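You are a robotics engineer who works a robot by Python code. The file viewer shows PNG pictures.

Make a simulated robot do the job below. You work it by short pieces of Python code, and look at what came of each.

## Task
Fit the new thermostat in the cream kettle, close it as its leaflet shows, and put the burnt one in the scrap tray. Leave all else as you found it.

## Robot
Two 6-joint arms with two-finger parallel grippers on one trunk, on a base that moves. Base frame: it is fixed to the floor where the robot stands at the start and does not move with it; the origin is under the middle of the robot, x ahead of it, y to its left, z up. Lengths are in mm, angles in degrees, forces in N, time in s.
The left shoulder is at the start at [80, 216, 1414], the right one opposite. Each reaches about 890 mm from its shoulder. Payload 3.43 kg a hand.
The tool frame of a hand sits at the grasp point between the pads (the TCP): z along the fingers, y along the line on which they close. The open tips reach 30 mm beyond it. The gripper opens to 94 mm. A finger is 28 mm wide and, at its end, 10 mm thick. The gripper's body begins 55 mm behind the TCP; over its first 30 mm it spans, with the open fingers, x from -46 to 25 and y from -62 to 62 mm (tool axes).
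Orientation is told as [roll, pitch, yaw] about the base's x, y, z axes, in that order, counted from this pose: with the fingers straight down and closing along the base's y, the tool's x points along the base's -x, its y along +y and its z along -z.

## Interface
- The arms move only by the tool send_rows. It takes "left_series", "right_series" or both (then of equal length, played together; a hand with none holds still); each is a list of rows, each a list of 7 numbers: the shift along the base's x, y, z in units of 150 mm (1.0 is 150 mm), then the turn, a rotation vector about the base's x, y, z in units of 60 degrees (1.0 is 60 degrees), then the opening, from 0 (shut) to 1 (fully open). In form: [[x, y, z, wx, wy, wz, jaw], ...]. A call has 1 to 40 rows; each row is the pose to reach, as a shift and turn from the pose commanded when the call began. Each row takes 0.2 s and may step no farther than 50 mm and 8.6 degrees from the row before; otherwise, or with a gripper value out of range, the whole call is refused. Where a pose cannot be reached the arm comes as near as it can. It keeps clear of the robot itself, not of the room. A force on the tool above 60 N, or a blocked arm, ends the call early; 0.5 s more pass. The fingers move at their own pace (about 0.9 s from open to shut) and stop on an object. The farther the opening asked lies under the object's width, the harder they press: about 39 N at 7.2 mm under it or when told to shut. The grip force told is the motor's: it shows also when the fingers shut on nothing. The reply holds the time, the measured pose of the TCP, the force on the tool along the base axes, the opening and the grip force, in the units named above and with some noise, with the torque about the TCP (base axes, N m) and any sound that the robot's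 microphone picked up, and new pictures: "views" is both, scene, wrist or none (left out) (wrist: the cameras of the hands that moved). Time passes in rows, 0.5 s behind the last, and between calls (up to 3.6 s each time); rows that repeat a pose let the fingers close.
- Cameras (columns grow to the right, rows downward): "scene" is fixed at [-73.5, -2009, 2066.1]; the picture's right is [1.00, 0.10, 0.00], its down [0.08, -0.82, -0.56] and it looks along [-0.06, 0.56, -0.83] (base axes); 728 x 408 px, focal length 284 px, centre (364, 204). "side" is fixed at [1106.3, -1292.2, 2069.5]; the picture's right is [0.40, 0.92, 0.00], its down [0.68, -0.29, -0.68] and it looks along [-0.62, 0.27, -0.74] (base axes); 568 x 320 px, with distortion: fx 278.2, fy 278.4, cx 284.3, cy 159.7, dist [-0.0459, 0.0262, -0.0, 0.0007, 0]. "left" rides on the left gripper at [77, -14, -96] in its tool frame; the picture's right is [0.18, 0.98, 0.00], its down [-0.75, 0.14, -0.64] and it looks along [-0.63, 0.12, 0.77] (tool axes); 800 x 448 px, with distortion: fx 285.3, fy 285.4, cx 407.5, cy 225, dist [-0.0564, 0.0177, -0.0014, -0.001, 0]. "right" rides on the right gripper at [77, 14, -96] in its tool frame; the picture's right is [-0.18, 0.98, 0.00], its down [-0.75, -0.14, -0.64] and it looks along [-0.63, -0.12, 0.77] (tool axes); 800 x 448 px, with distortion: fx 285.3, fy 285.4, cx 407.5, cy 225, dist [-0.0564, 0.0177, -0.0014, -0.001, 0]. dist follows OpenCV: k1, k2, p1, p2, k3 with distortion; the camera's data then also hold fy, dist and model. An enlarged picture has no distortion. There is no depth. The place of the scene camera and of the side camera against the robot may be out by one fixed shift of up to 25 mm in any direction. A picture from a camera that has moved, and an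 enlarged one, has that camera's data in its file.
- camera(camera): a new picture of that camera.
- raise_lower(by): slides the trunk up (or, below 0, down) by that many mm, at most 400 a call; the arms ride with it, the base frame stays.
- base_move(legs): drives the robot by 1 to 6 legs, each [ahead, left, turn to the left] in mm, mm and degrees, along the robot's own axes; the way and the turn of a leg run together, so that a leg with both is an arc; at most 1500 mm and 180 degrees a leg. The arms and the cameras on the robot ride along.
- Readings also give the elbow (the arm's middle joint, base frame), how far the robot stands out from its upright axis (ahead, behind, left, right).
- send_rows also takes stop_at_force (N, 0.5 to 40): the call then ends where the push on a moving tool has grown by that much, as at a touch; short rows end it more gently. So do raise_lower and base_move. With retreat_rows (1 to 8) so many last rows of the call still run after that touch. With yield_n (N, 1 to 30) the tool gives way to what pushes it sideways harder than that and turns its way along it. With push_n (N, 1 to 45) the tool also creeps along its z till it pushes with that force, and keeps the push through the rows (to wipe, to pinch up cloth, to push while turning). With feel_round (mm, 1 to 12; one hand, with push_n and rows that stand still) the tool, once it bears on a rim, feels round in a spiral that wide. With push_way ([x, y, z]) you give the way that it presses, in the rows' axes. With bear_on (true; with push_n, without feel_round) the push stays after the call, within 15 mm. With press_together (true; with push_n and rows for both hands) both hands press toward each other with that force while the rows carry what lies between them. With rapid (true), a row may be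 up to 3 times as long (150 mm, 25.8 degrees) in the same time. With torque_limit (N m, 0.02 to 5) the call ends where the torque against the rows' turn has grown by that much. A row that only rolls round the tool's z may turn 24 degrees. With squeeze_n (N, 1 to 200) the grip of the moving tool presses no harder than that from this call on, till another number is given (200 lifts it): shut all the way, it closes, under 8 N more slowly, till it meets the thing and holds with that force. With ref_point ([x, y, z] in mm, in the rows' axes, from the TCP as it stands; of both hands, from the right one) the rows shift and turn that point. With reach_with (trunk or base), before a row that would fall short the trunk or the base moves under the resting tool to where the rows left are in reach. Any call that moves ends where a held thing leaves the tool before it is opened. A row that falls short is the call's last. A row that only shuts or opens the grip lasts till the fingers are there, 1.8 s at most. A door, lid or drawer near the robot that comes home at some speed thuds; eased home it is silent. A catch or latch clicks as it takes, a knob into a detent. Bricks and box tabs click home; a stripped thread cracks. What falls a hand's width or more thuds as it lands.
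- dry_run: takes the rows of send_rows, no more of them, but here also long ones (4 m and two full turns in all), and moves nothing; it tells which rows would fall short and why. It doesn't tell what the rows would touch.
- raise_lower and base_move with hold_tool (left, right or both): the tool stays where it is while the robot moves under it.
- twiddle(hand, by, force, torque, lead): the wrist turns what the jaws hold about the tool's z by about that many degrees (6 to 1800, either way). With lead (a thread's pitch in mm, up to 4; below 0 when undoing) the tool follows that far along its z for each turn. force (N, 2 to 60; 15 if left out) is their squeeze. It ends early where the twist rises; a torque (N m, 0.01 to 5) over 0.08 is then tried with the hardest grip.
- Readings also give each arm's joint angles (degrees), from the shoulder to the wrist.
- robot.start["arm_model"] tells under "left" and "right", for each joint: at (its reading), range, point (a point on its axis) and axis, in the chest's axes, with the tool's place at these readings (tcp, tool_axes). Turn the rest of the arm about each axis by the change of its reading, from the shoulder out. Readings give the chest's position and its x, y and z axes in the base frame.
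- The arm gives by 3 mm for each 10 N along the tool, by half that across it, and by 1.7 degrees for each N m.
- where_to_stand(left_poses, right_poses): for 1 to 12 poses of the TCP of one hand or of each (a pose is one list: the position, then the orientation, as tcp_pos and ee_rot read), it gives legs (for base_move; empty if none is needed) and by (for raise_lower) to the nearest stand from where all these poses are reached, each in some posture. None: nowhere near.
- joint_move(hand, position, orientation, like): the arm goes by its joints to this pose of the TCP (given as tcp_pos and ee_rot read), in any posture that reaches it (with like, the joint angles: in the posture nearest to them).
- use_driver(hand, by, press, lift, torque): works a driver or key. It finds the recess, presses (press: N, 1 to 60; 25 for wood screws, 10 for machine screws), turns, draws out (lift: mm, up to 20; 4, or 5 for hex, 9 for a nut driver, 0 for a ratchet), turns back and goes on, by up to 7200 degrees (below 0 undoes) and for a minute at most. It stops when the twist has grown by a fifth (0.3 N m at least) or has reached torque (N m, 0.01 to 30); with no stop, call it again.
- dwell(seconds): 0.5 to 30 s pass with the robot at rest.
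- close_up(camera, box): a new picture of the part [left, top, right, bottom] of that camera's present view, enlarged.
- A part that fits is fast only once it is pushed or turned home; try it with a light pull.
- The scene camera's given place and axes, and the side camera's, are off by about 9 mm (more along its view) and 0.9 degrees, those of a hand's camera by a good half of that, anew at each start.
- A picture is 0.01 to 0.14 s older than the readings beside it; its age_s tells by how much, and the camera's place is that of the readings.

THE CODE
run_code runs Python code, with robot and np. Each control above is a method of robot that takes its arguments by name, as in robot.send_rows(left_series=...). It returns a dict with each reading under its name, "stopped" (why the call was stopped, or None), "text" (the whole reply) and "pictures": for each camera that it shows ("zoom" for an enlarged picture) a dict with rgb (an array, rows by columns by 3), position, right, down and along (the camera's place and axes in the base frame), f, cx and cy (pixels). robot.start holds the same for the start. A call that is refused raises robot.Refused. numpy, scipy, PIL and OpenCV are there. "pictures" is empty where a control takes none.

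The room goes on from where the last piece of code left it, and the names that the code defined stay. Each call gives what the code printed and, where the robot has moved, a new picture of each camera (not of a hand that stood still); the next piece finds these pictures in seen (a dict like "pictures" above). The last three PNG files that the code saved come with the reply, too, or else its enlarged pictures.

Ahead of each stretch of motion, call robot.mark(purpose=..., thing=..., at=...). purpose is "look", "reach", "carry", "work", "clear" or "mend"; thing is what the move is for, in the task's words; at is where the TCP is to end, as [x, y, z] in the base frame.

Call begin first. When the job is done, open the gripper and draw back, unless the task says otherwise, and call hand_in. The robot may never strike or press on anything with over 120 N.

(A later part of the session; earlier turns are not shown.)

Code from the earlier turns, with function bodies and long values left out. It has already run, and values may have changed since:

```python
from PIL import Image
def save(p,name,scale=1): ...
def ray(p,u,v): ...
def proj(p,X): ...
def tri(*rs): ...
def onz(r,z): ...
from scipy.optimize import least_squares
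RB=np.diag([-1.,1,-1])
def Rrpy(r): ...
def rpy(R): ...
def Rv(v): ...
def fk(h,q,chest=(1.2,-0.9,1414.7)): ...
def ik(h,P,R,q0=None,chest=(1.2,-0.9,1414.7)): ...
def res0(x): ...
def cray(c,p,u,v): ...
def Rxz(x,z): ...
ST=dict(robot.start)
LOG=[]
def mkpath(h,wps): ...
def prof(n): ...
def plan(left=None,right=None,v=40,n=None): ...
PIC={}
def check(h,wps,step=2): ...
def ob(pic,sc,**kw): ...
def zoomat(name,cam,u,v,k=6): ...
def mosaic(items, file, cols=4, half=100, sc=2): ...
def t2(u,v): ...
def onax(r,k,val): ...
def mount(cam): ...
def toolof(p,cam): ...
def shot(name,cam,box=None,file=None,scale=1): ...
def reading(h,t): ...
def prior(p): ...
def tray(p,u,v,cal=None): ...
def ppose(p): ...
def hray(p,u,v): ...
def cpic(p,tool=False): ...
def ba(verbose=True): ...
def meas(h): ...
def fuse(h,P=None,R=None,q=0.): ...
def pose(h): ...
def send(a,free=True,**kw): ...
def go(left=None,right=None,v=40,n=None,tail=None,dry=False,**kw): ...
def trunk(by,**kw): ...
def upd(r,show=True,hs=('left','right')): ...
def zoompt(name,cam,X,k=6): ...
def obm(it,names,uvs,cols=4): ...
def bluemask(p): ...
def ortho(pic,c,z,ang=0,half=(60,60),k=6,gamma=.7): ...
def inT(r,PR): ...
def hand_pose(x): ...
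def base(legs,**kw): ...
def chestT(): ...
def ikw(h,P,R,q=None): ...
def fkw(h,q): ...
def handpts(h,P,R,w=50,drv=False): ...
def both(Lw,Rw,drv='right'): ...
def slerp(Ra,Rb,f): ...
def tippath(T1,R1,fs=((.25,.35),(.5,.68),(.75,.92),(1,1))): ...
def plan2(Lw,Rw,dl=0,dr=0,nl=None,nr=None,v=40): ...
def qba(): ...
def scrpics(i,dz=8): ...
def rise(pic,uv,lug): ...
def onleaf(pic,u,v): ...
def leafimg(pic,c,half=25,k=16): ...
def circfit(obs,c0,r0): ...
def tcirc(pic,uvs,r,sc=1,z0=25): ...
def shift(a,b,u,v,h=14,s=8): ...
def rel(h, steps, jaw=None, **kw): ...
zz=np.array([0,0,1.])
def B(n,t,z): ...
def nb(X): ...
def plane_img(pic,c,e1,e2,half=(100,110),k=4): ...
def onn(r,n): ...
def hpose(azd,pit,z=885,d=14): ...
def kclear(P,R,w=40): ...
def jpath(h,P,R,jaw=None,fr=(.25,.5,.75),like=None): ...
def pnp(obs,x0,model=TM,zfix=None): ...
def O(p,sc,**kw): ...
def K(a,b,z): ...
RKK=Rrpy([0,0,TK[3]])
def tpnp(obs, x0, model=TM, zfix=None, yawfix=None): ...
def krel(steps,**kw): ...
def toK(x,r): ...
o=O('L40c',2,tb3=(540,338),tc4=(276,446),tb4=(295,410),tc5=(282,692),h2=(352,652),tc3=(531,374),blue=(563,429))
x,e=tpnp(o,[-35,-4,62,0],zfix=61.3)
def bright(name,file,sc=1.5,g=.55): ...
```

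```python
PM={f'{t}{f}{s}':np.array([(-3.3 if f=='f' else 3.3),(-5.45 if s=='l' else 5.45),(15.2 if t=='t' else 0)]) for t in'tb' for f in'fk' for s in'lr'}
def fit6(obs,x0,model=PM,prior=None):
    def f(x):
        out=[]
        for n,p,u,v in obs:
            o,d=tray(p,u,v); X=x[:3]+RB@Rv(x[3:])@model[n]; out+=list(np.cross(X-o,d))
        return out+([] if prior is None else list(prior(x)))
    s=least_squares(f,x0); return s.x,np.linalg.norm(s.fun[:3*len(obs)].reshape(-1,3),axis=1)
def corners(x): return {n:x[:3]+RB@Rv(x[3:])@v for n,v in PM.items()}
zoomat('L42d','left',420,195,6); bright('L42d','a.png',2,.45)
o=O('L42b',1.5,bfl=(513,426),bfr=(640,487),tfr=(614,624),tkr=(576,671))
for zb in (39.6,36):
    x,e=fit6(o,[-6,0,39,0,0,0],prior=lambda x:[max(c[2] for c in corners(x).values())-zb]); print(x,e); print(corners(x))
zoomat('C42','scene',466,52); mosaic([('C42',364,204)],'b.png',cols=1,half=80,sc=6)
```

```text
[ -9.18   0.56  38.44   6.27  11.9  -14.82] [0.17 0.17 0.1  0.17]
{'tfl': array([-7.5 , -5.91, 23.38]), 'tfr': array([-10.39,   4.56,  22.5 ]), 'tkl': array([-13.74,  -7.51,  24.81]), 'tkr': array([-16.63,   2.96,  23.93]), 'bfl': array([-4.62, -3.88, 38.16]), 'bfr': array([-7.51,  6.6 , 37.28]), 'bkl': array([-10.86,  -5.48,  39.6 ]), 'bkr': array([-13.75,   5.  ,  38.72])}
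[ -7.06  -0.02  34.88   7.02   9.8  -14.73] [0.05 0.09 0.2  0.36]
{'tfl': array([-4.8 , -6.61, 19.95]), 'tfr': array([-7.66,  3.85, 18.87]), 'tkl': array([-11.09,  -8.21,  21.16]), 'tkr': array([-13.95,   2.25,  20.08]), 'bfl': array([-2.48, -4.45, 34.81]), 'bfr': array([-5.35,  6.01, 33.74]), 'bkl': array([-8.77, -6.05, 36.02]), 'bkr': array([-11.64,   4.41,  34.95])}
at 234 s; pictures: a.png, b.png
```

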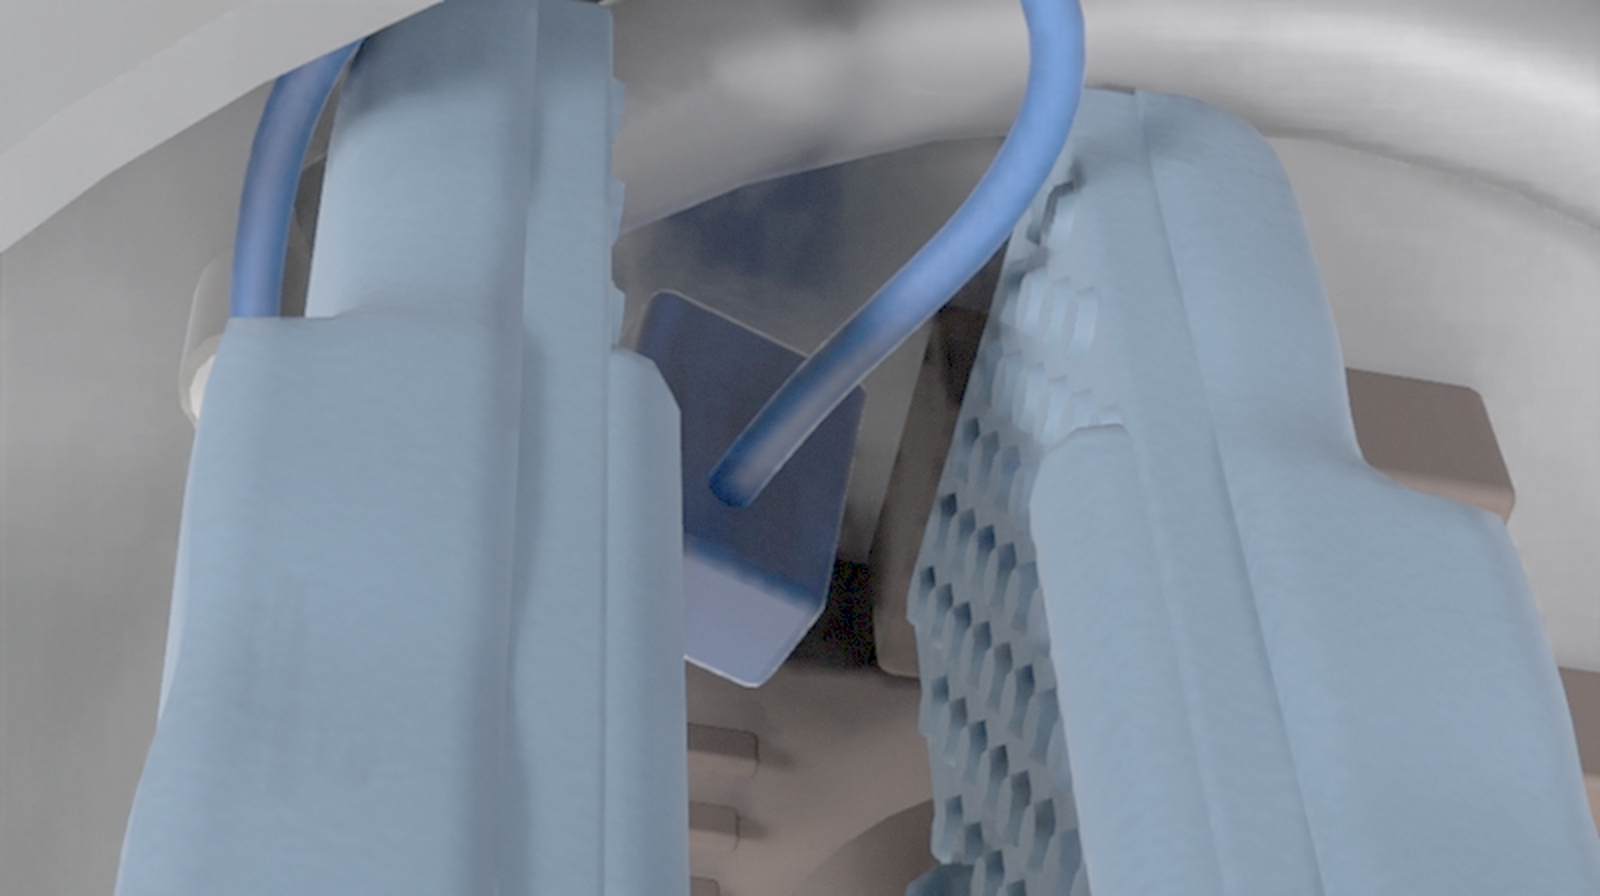

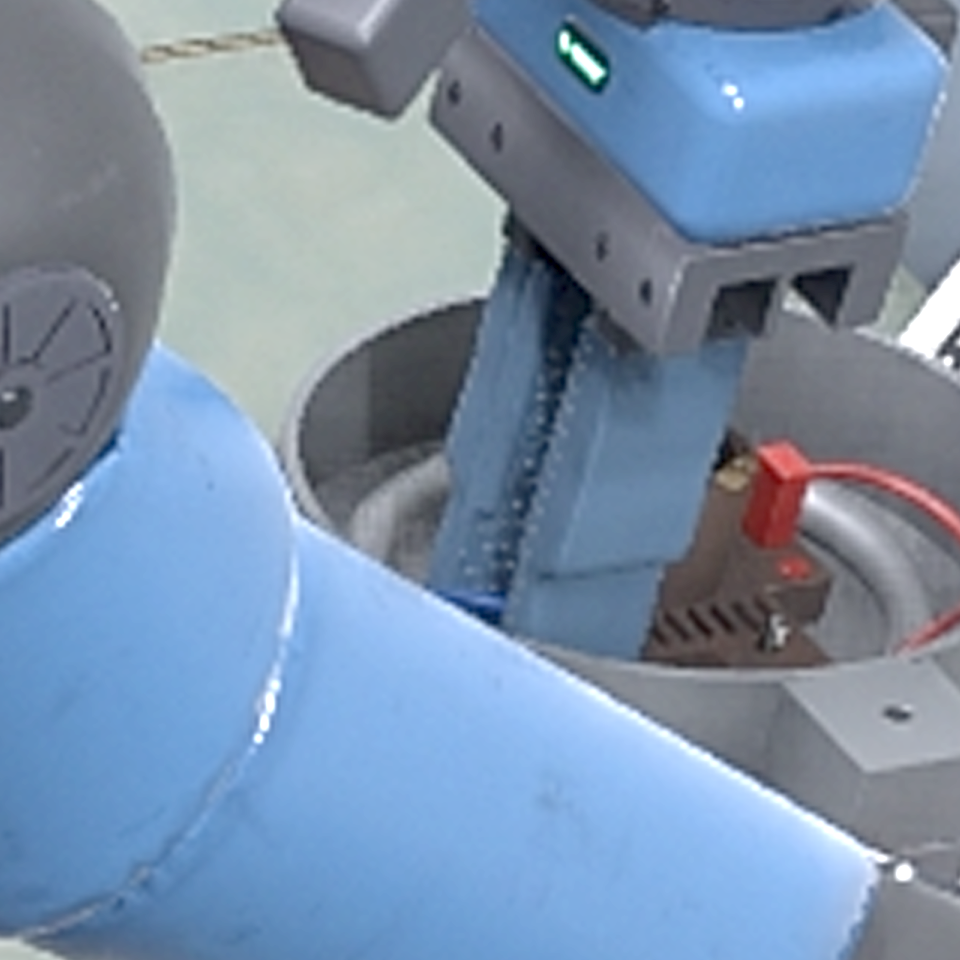

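```python
r=krel([(0,1.5,1.5,.23),(0,3.5,2.5,.28),(0,4,5,.28),(0,4,9,.28),(0,4,14,.28),(0,4,18,.28)])
zoomat('L43b','left',420,170,4); bright('L43b','b.png'); shot('L43c','left',[280,80,560,260],'a.png',2); zoomat('S43','side',468,137); mosaic([('S43',270,160)],'c.png',cols=1,half=80,sc=6)
```

```text
t 235.1 stopped None chest [-64.0, -169.1, 1478.2]
  left [444.1, 85.9, 1012.7] [-0.6, 0.3, 21.9] F [-0.1, 0.3, -0.6] T [0.0, 0.02, 0.01] w 26.1 g 0.0 q [5.7, 13.7, 0.0, 97.9, 0.7, -111.7, 16.5]
  * heard: pop, pop
  est left [ 444.19   84.22 1011.32] [-0.34  0.23 21.83] meas [ 444.63   85.02 1011.92]
at 235 s; pictures: scene, left, side, b.png, a.png, c.png
```

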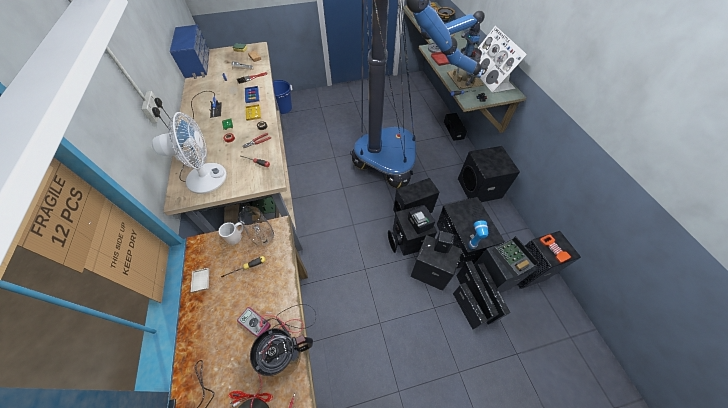

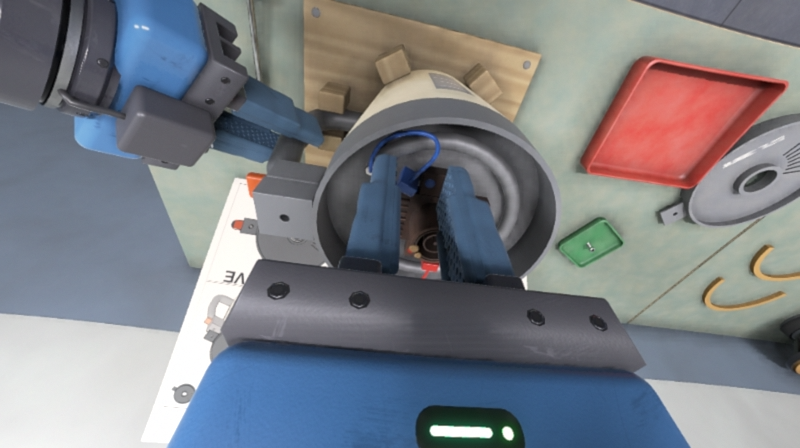

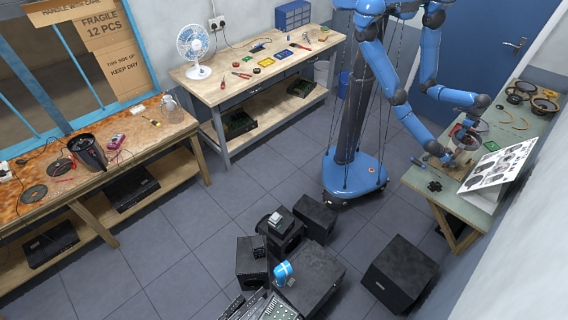

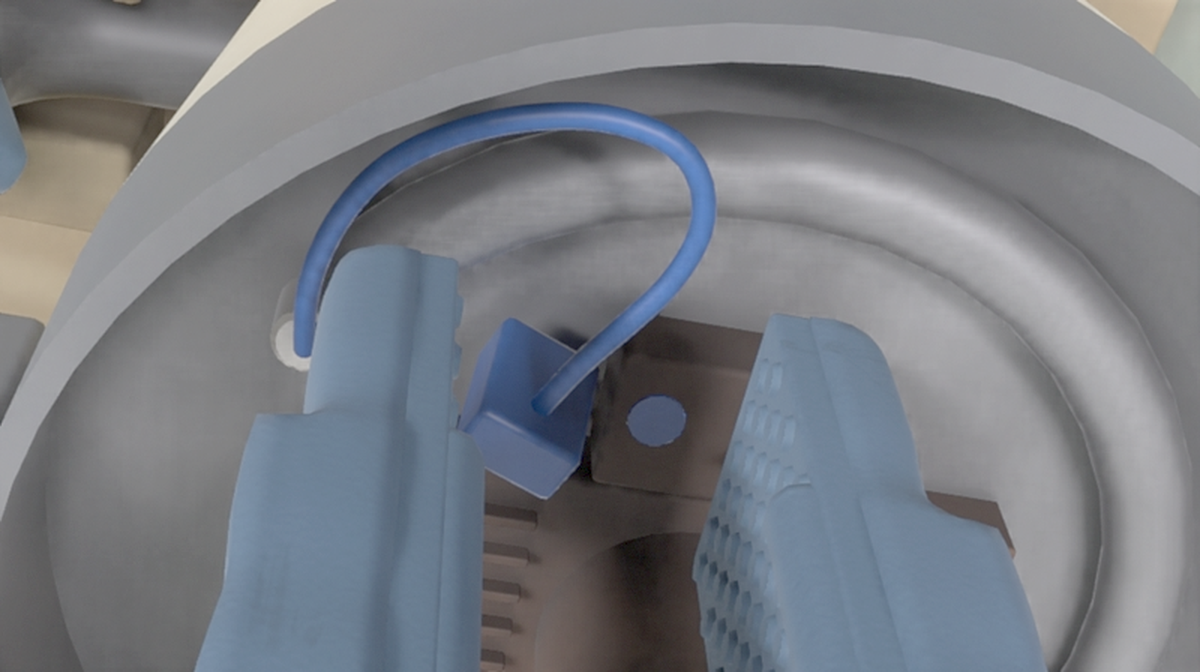

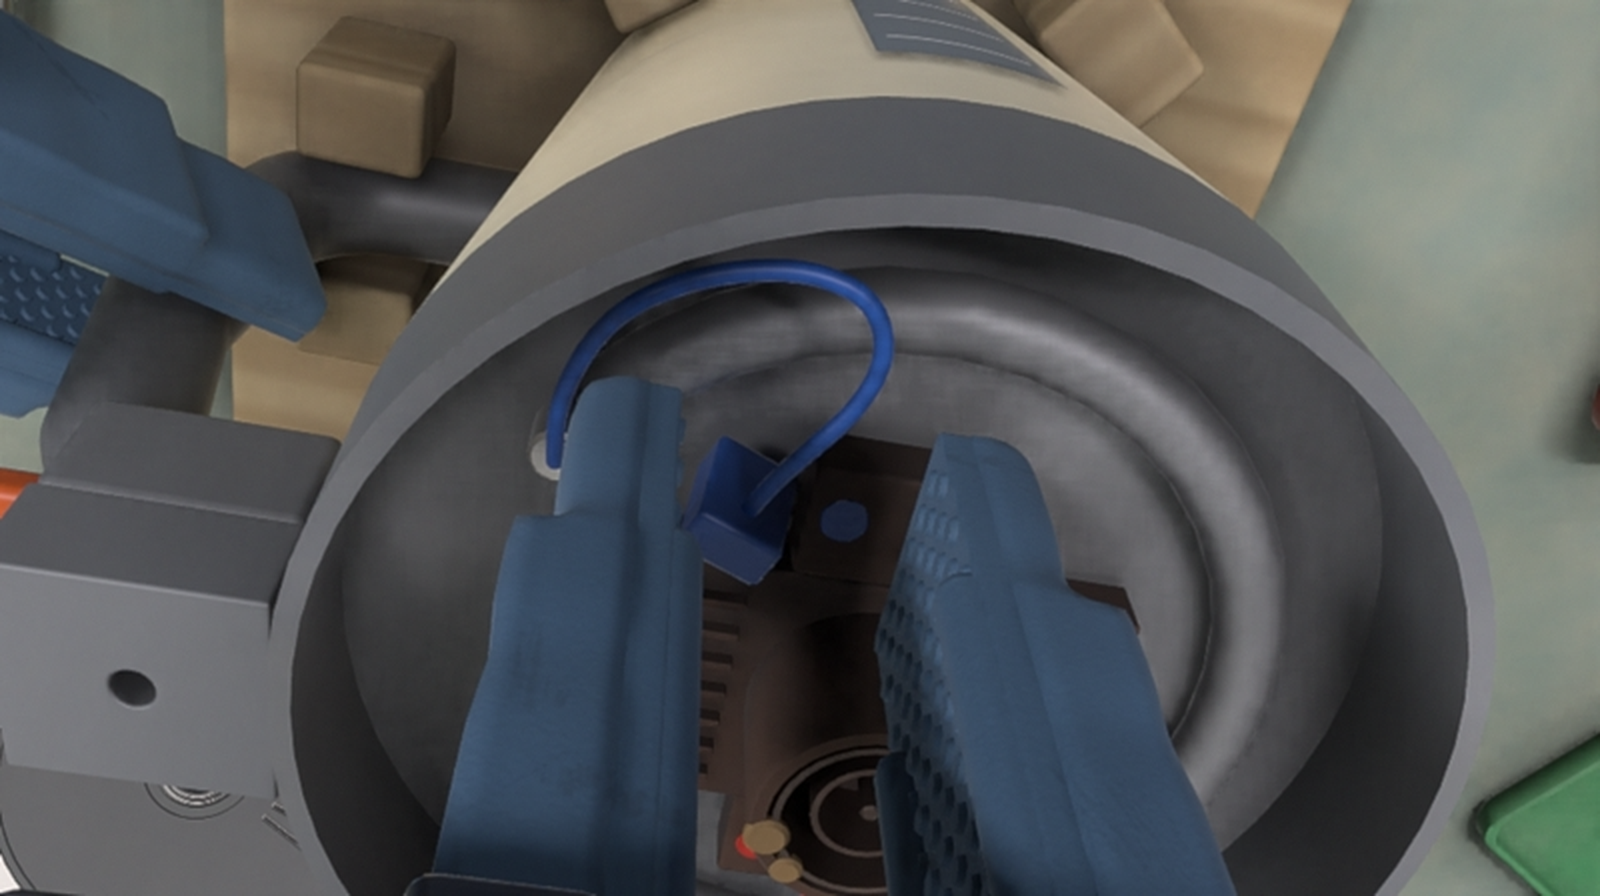

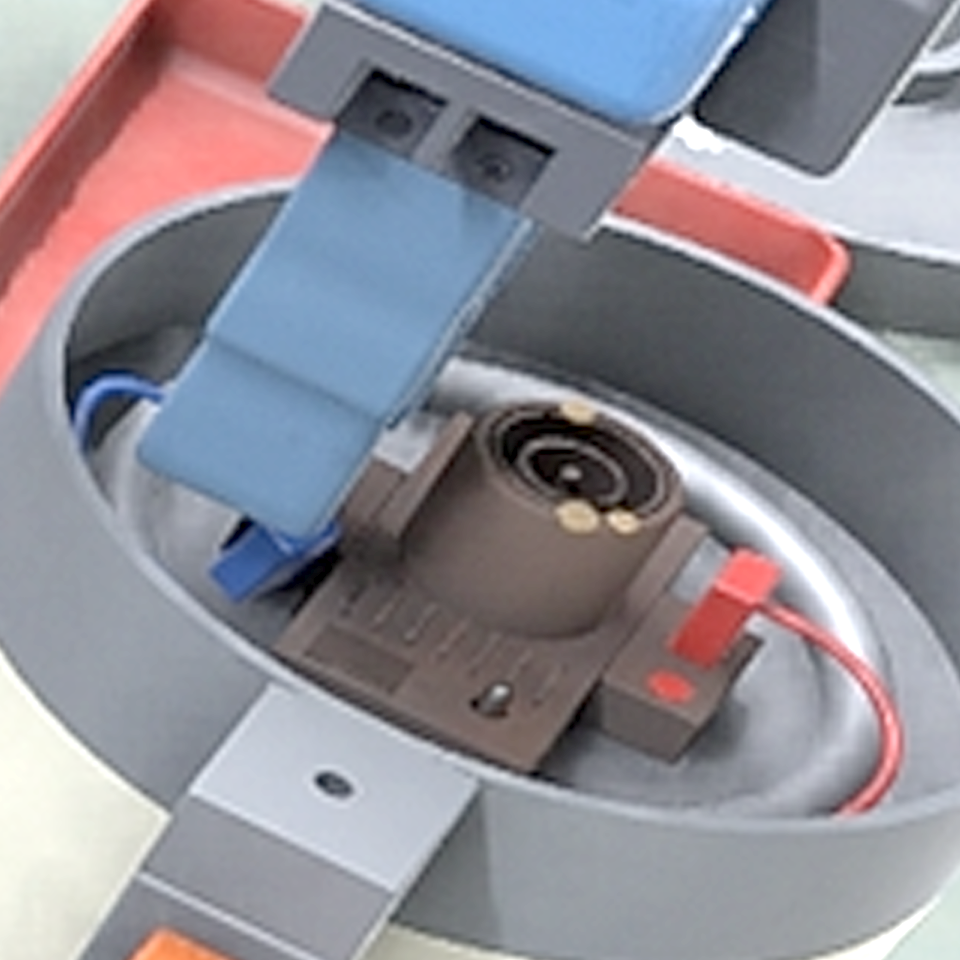

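```python
mosaic([('S41',290,170),('S43',290,170)],'a.png',cols=2,half=60,sc=7)
zoomat('C43','scene',466,52); mosaic([('C42',400,210),('C43',400,210)],'b.png',cols=2,half=60,sc=7)
o=O('L43b',1.5,blue=(657,420),tb3=(632,314),tc3=(608,352),tb1=(997,503),tc1=(1015,548))+O('L43c',2,pin=(868,813))
x43,e=tpnp(o,[-38,20,58,0],zfix=58.5,yawfix=0); print(x43,e)
o=O('L43b',1.5,bfl=(512,318),tfl=(484,410),tfr=(582,461),tkr=(546,499),bfr=(600,367),bkl=(479,356))
def plugK(x,xk):
    M=RB@Rv([0,0,xk[3]]); return {n:M.T@(c-xk[:3]) for n,c in corners(x).items()}
x,e=fit6(o,[-6,0,58,0,0,0]); print(x,e,plugK(x,x43))
x,e=fit6(o,[-6,0,58,0,0,0],prior=lambda x:[max(c[2] for c in corners(x).values())-58.5]); print(x,e,plugK(x,x43))
print(LOG[-1]['text'][-500:]); print(ST['right_contact_force'])
zoomat('L43r','left',428,245,6); bright('L43r','c.png')
```

```text
[-38.59  19.46  58.41   0.1 ] [0.17 1.12 1.95 0.64 0.55 0.47]
[ -8.59  -2.05  54.87   5.86  11.05 -19.88] [0.24 0.18 0.2  0.15 0.08 0.2 ] {'tfl': array([-32.4 , -27.49,  18.7 ]), 'tfr': array([-28.6 , -17.3 ,  19.42]), 'tkl': array([-26.32, -29.66,  17.34]), 'tkr': array([-22.52, -19.47,  18.07]), 'bfl': array([-34.98, -25.47,   3.85]), 'bfr': array([-31.18, -15.28,   4.58]), 'bkl': array([-28.9 , -27.64,   2.5 ]), 'bkr': array([-25.1 , -17.45,   3.22])}
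[-10.01  -1.75  57.43   5.65  11.7  -19.88] [0.14 0.25 0.29 0.05 0.18 0.28] {'tfl': array([-30.8 , -27.16,  16.18]), 'tfr': array([-27.  , -16.97,  16.84]), 'tkl': array([-24.73, -29.33,  14.76]), 'tkr': array([-20.93, -19.14,  15.42]), 'bfl': array([-33.56, -25.17,   1.37]), 'bfr': array([-29.76, -14.98,   2.03]), 'bkl': array([-27.49, -27.34,  -0.06]), 'bkr': array([-23.69, -17.15,   0.61])}
orque: [0.0, 0.06, 0.05]
right_width: 22.9
right_grip_force: 39.4
right_joint angles: [-26.9, 36.6, 0.0, 22.4, 67.2, -36.9, -92.6]
right_elbow: [231.2, -276.2, 1208.8]
left joints allow a turn about the tool's z of: [180.0, -150.0]
trunk travel left (down, up): [-810.0, 30.0]
robot x, y, heading: [-65.9, -172.1, 0.2]
stands out: [613.0, 396.0, 341.0, 340.0]
chest position: [-64.0, -169.1, 1478.2]
chest axes: [[1.0, -0.0014, -0.0005], [0.0014, 1.0, -0.0003], [0.0005, 0.0003, 1.0]]
heard: pop, pop
[0.0, 0.1, 0.1]
at 235 s; pictures: a.png, b.png, c.png
```

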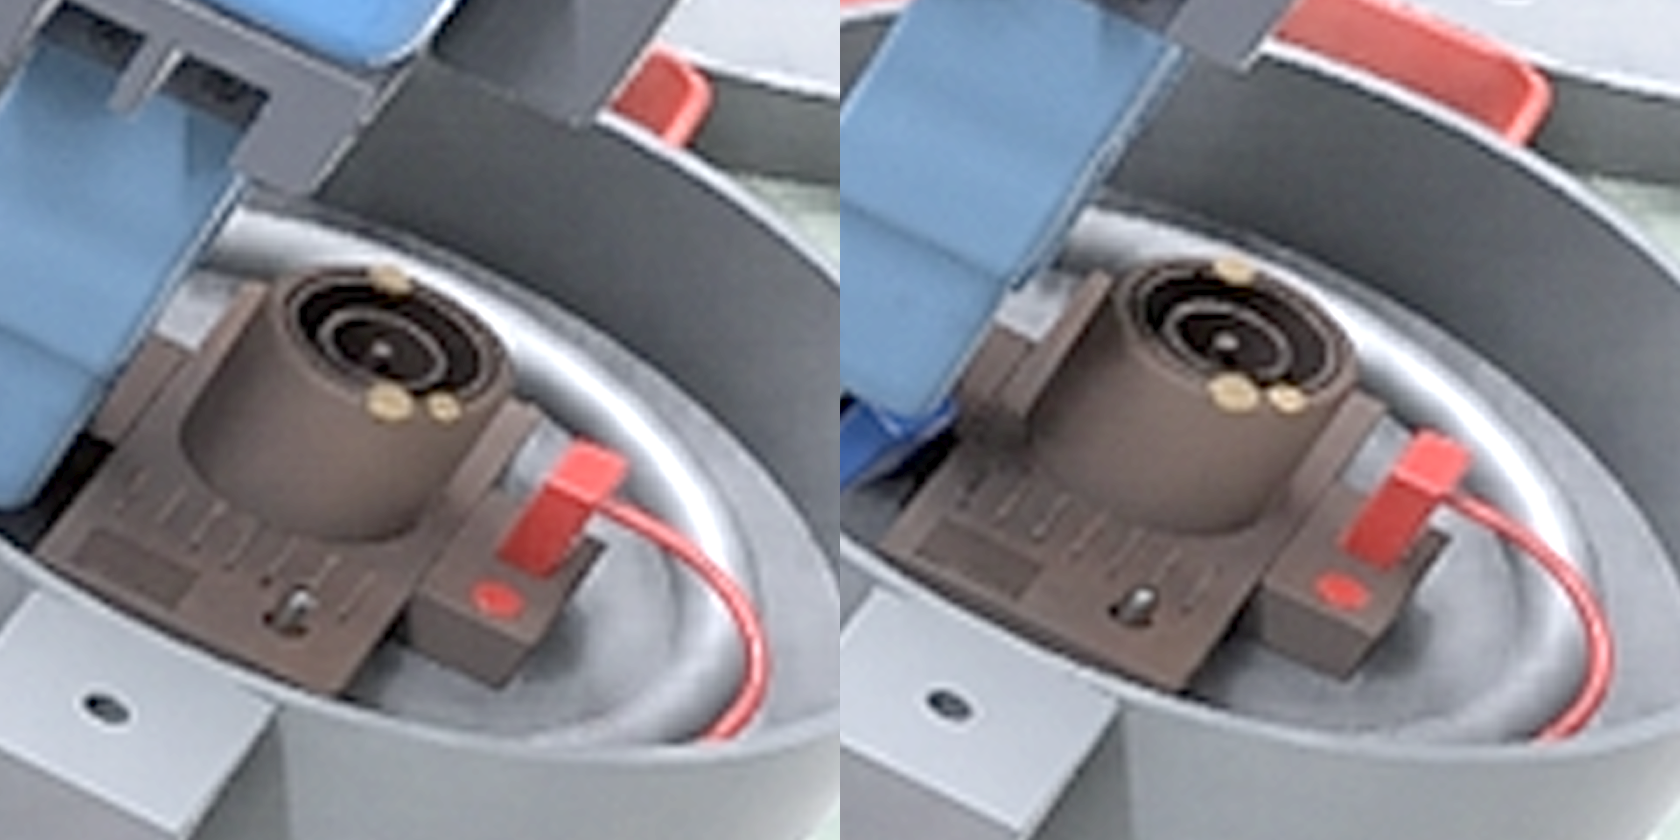

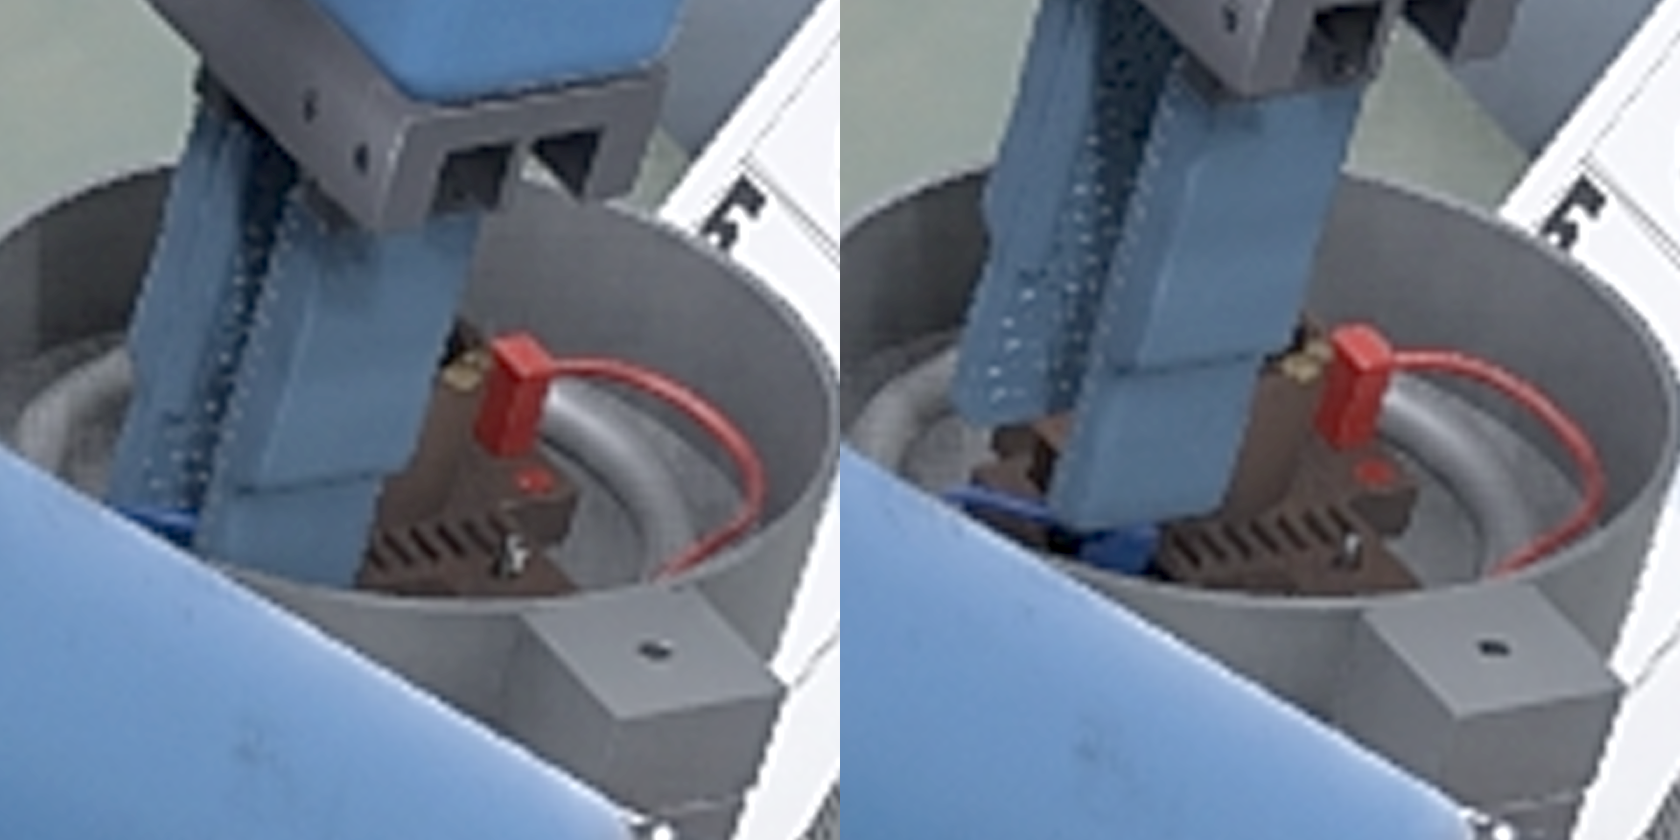

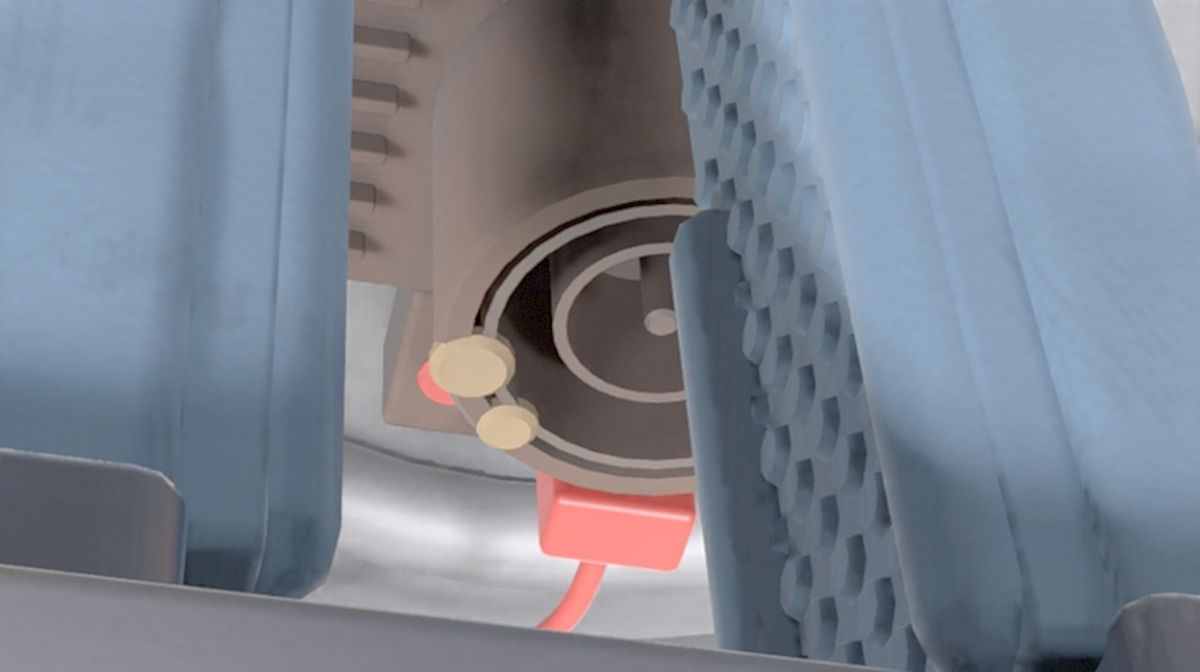

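```python
robot.mark(purpose='reach',thing='red plug',at=K(35,4,1004).tolist())
r=go(left=[(K(-30,-18,1025),RKK,.27),(K(0,-6,1030),RKK,.24),(K(31,3,1025),RKK,.22),(K(35,4.3,1015),RKK,.22),(K(35,4.3,1004.5),RKK,.22)],v=14)
zoomat('L44b','left',420,170,5); bright('L44b','b.png'); shot('L44c','left',[260,40,560,240],'a.png',2)
```

```text
t 237.7 stopped None chest [-63.9, -169.2, 1478.2]
  left [505.4, 133.5, 1006.4] [-0.4, -0.1, 21.8] F [-0.6, 0.1, 0.0] T [-0.02, 0.02, 0.01] w 21.1 g 0.1 q [10.3, 23.6, 0.0, 82.1, 0.2, -105.3, 11.6]
  est left [ 504.21  132.95 1004.83] [-0.16 -0.06 21.82] meas [ 504.89  132.89 1005.23]
at 238 s; pictures: scene, left, side, b.png, a.png
```

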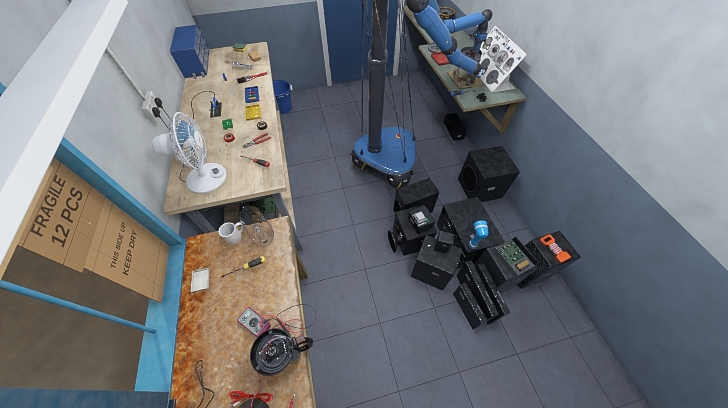

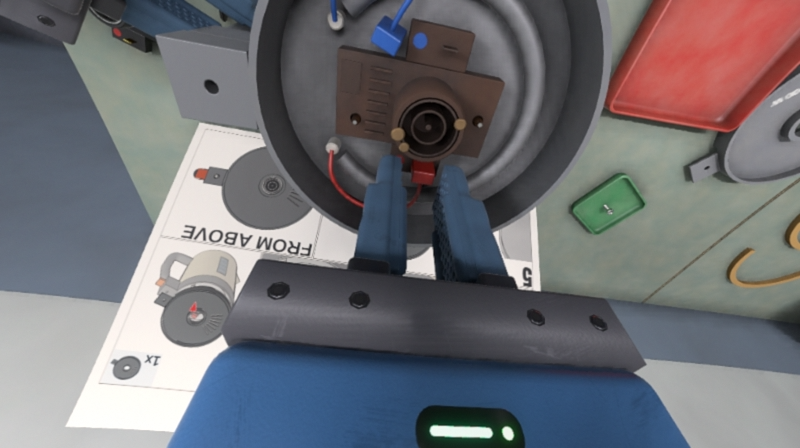

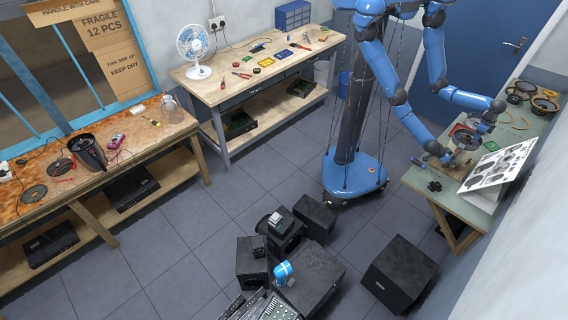

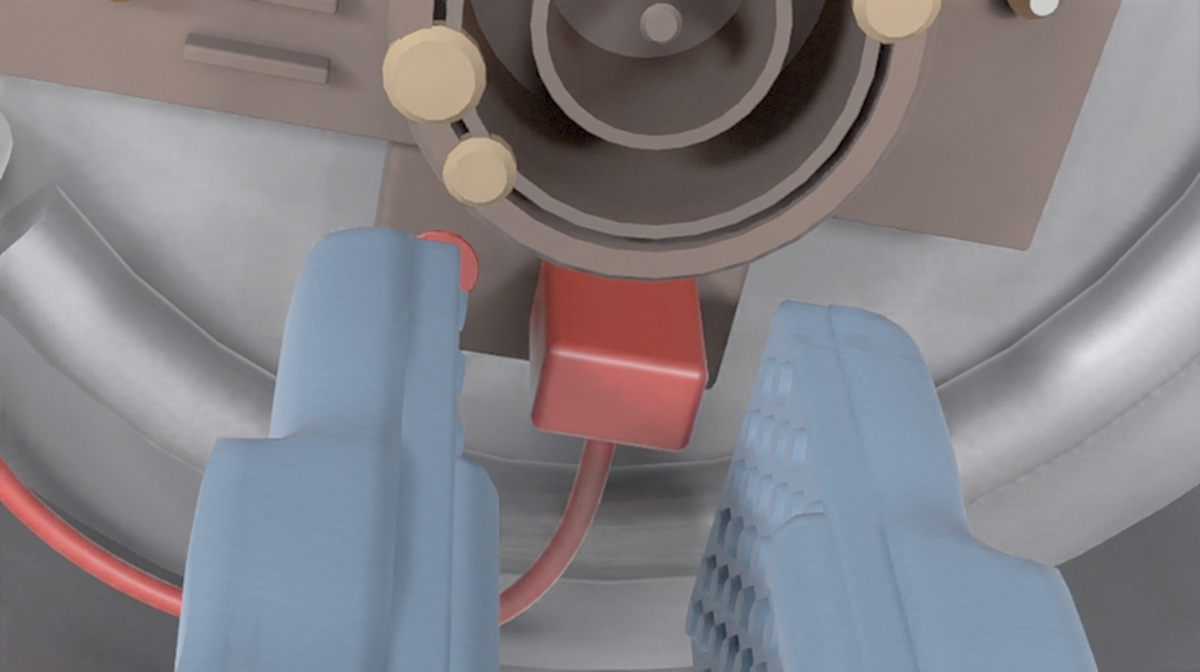

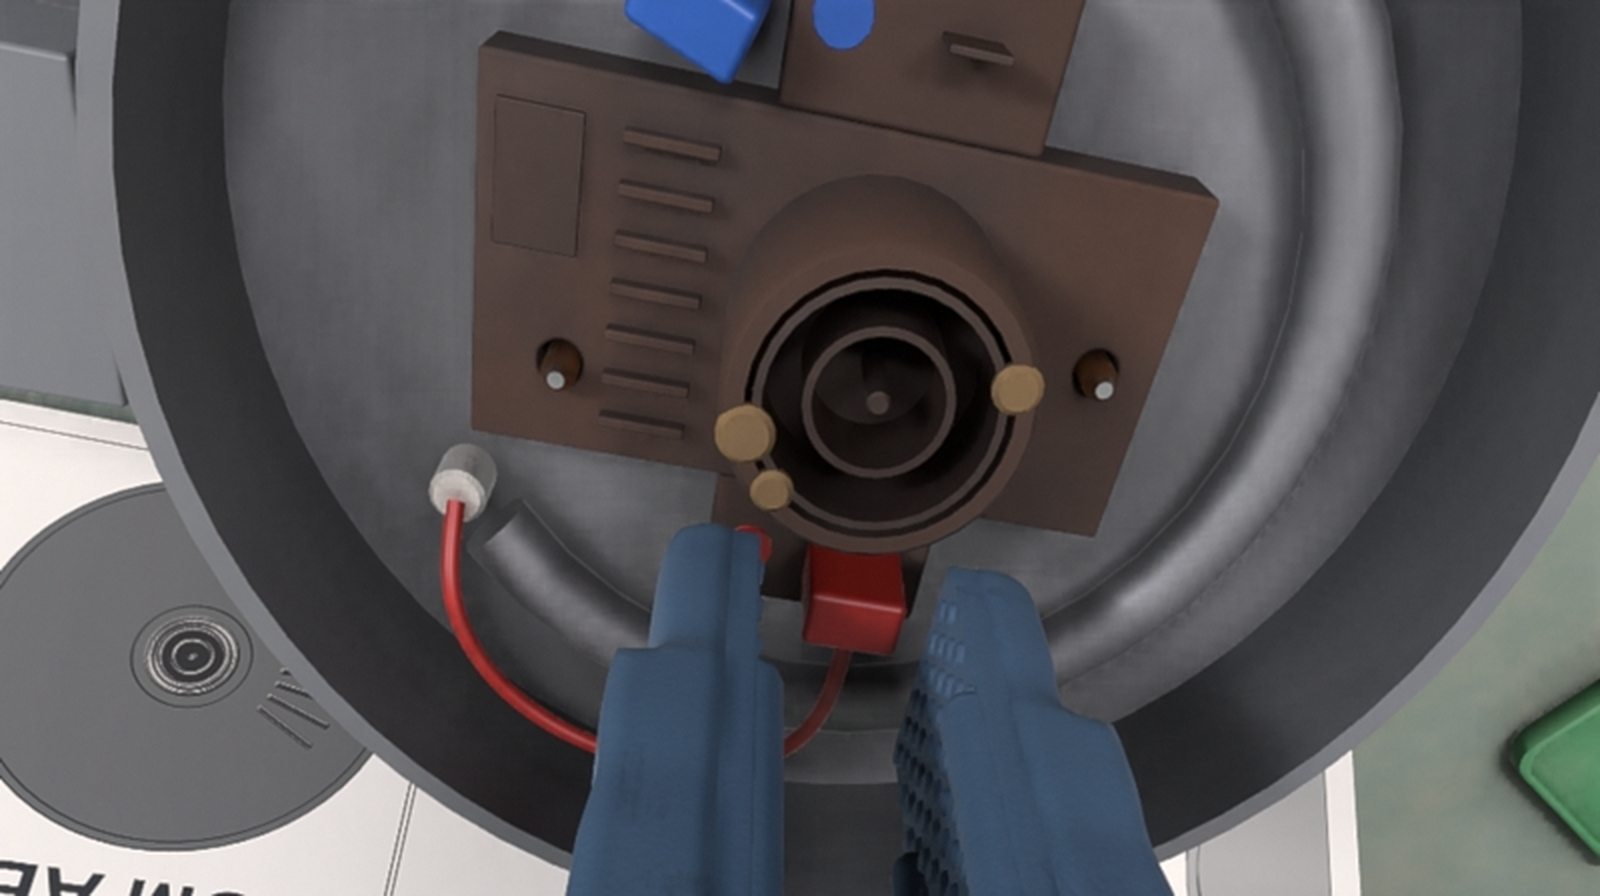

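```python
o=O('L44c',2,tc4=(479,48),tb4=(497,31),tc5=(471,429),tc1=(1219,203),tb1=(1199,179),tc6=(1095,537),pin=(877,402),h1=(1097,374),h2=(560,361),blue=(843,17))
x,e=tpnp(o,[35,-4,50,0]); print(x,e); X44=x
for nm,uv,z in (('tabL',(950,48),17.7),('tabR',(1012,60),17.7),('tabbL',(943,34),9.6),('h1',(1097,374),9.6),('h2',(560,361),9.6),('s1',(1104,390),13.5),('s2',(556,379),13.5),('post',(457,493),7.5)): print(nm,onax(toK(x,tray('L44c',uv[0]/2,uv[1]/2)),2,z))
c=np.array([onax(tray('L44b',u/1.5,v/1.5),2,x[2]-24.8) for u,v in[(549,350),(707,375),(686,451),(531,428)]]); print(c,c.mean(0))
P,R=pose('left'); m=c.mean(0)
r=go(left=[(P+R@[0,m[1],m[2]-24],R,.18)],n=2,tail=[0,0,0],squeeze_n=30)
zoomat('L45b','left',420,170,5)
robot.mark(purpose='work',thing='red plug',at=(P+[0,0,12]).tolist())
r=rel('left',[(0,0,-1.5*i) for i in range(1,8)],stop_at_force=14)
shot('L46c','left',[260,40,560,240],'a.png',1.5)
```

```text
[35.57 -2.89 50.31 -0.07] [0.24 0.15 0.51 0.07 0.39 0.27 0.3  0.14 1.22 0.47]
tabL [-28.74   0.77  17.7 ]
tabR [-28.88   6.75  17.7 ]
tabbL [-28.84   0.93   9.6 ]
h1 [ 0.16 27.28  9.6 ]
h2 [ 10.05 -33.79   9.6 ]
s1 [ 0.54 27.45 13.5 ]
s2 [ 10.68 -33.67  13.5 ]
post [ 29.58 -45.48   7.5 ]
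[[ 9.38 -4.26 25.51]
 [ 9.45  6.9  25.51]
 [ 3.2   6.93 25.51]
 [ 3.06 -4.28 25.51]] [ 6.27  1.32 25.51]
t 239.2 stopped None chest [-63.9, -169.2, 1478.2]
  left [503.1, 134.3, 1004.2] [-0.4, -0.1, 21.8] F [1.7, 0.2, 1.1] T [0.01, -0.01, 0.01] w 10.7 g 27.0 q [10.6, 23.4, 0.0, 82.0, 0.3, -105.2, 11.4]
  * left_mean force: [0.03, -0.5, 0.1]
  * right_mean force: [-0.29, 0.17, 0.17]
  est left [ 503.46  134.08 1003.52] [-0.23 -0.09 21.81] meas [ 502.96  133.89 1003.92]
t 241.0 stopped stopped in row 7 (left hand): the force on the tool changed by as much as was asked; the commanded pose now lies on the row's line, as far along as the tool got chest [-64.5, -169.5, 1478.1]
  left [503.7, 133.9, 1003.4] [-0.3, -0.1, 21.8] F [0.9, 0.1, 1.6] T [0.04, -0.02, 0.02] w 10.7 g 27.4 q [10.4, 23.5, 0.0, 81.7, 0.2, -104.9, 11.5]
  * heard: snap
  * stopped in row 7 (left hand): the force on the tool changed by as much as was asked; the commanded pose now lies on the row's line, as far along as the tool got
  est left [ 503.57  133.14 1003.33] [-0.28 -0.13 21.79] meas [ 503.57  133.14 1003.33]
at 241 s; pictures: scene, left, side, a.png
```

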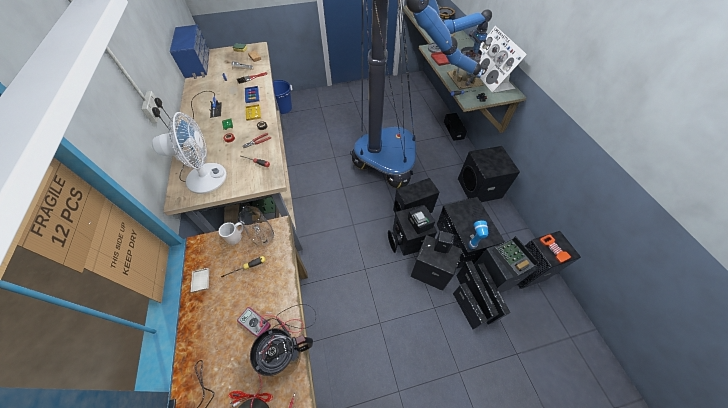

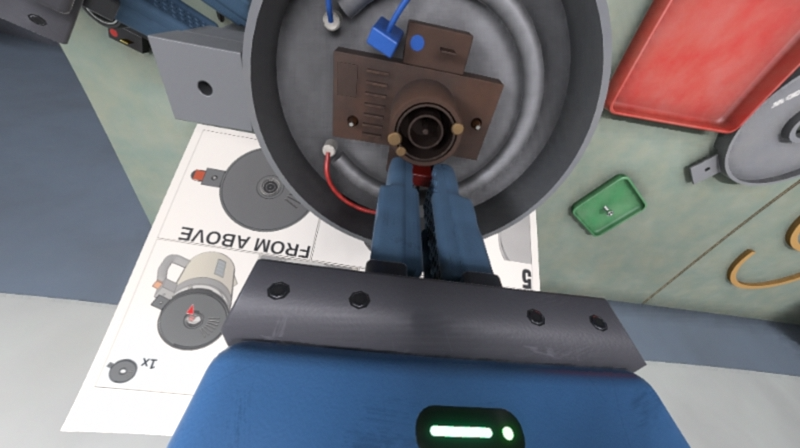

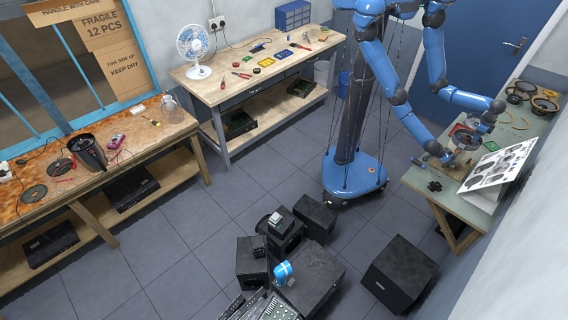

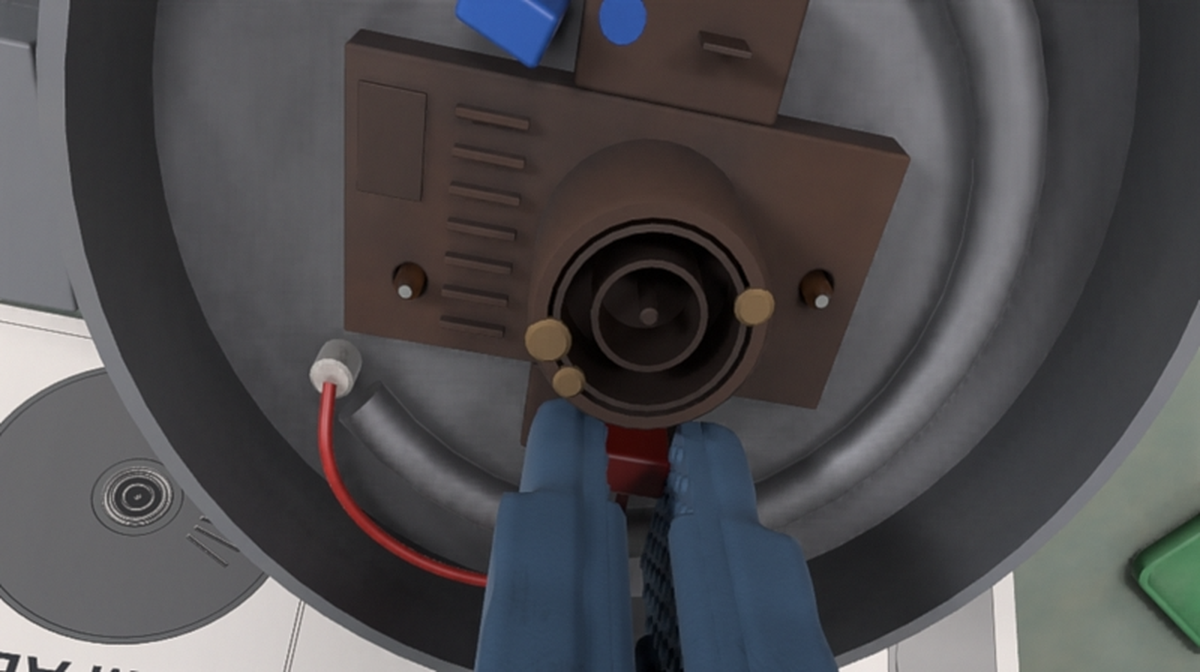

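```python
RG=pose('left')
r=rel('left',[(0,0,z) for z in (2,4,6,9,12,14)],stop_at_force=25)
shot('L47c','left',[260,40,560,240],'a.png',1.5); zoomat('S47','side',468,137); mosaic([('S41',290,170),('S47',290,170)],'b.png',cols=2,half=60,sc=7); zoomat('L47b','left',420,170,5)
```

```text
t 242.5 stopped None chest [-64.3, -169.4, 1478.2]
  left [503.1, 134.3, 1016.9] [-0.4, -0.1, 21.8] F [0.6, 0.6, -0.7] T [0.04, 0.0, -0.01] w 10.7 g 27.4 q [10.6, 23.9, 0.0, 83.6, 0.3, -107.2, 11.4]
  * heard: pop
  est left [ 503.62  133.8  1016.72] [-0.33 -0.11 21.79] meas [ 503.68  134.42 1016.15]
at 243 s; pictures: scene, left, side, a.png, b.png
```

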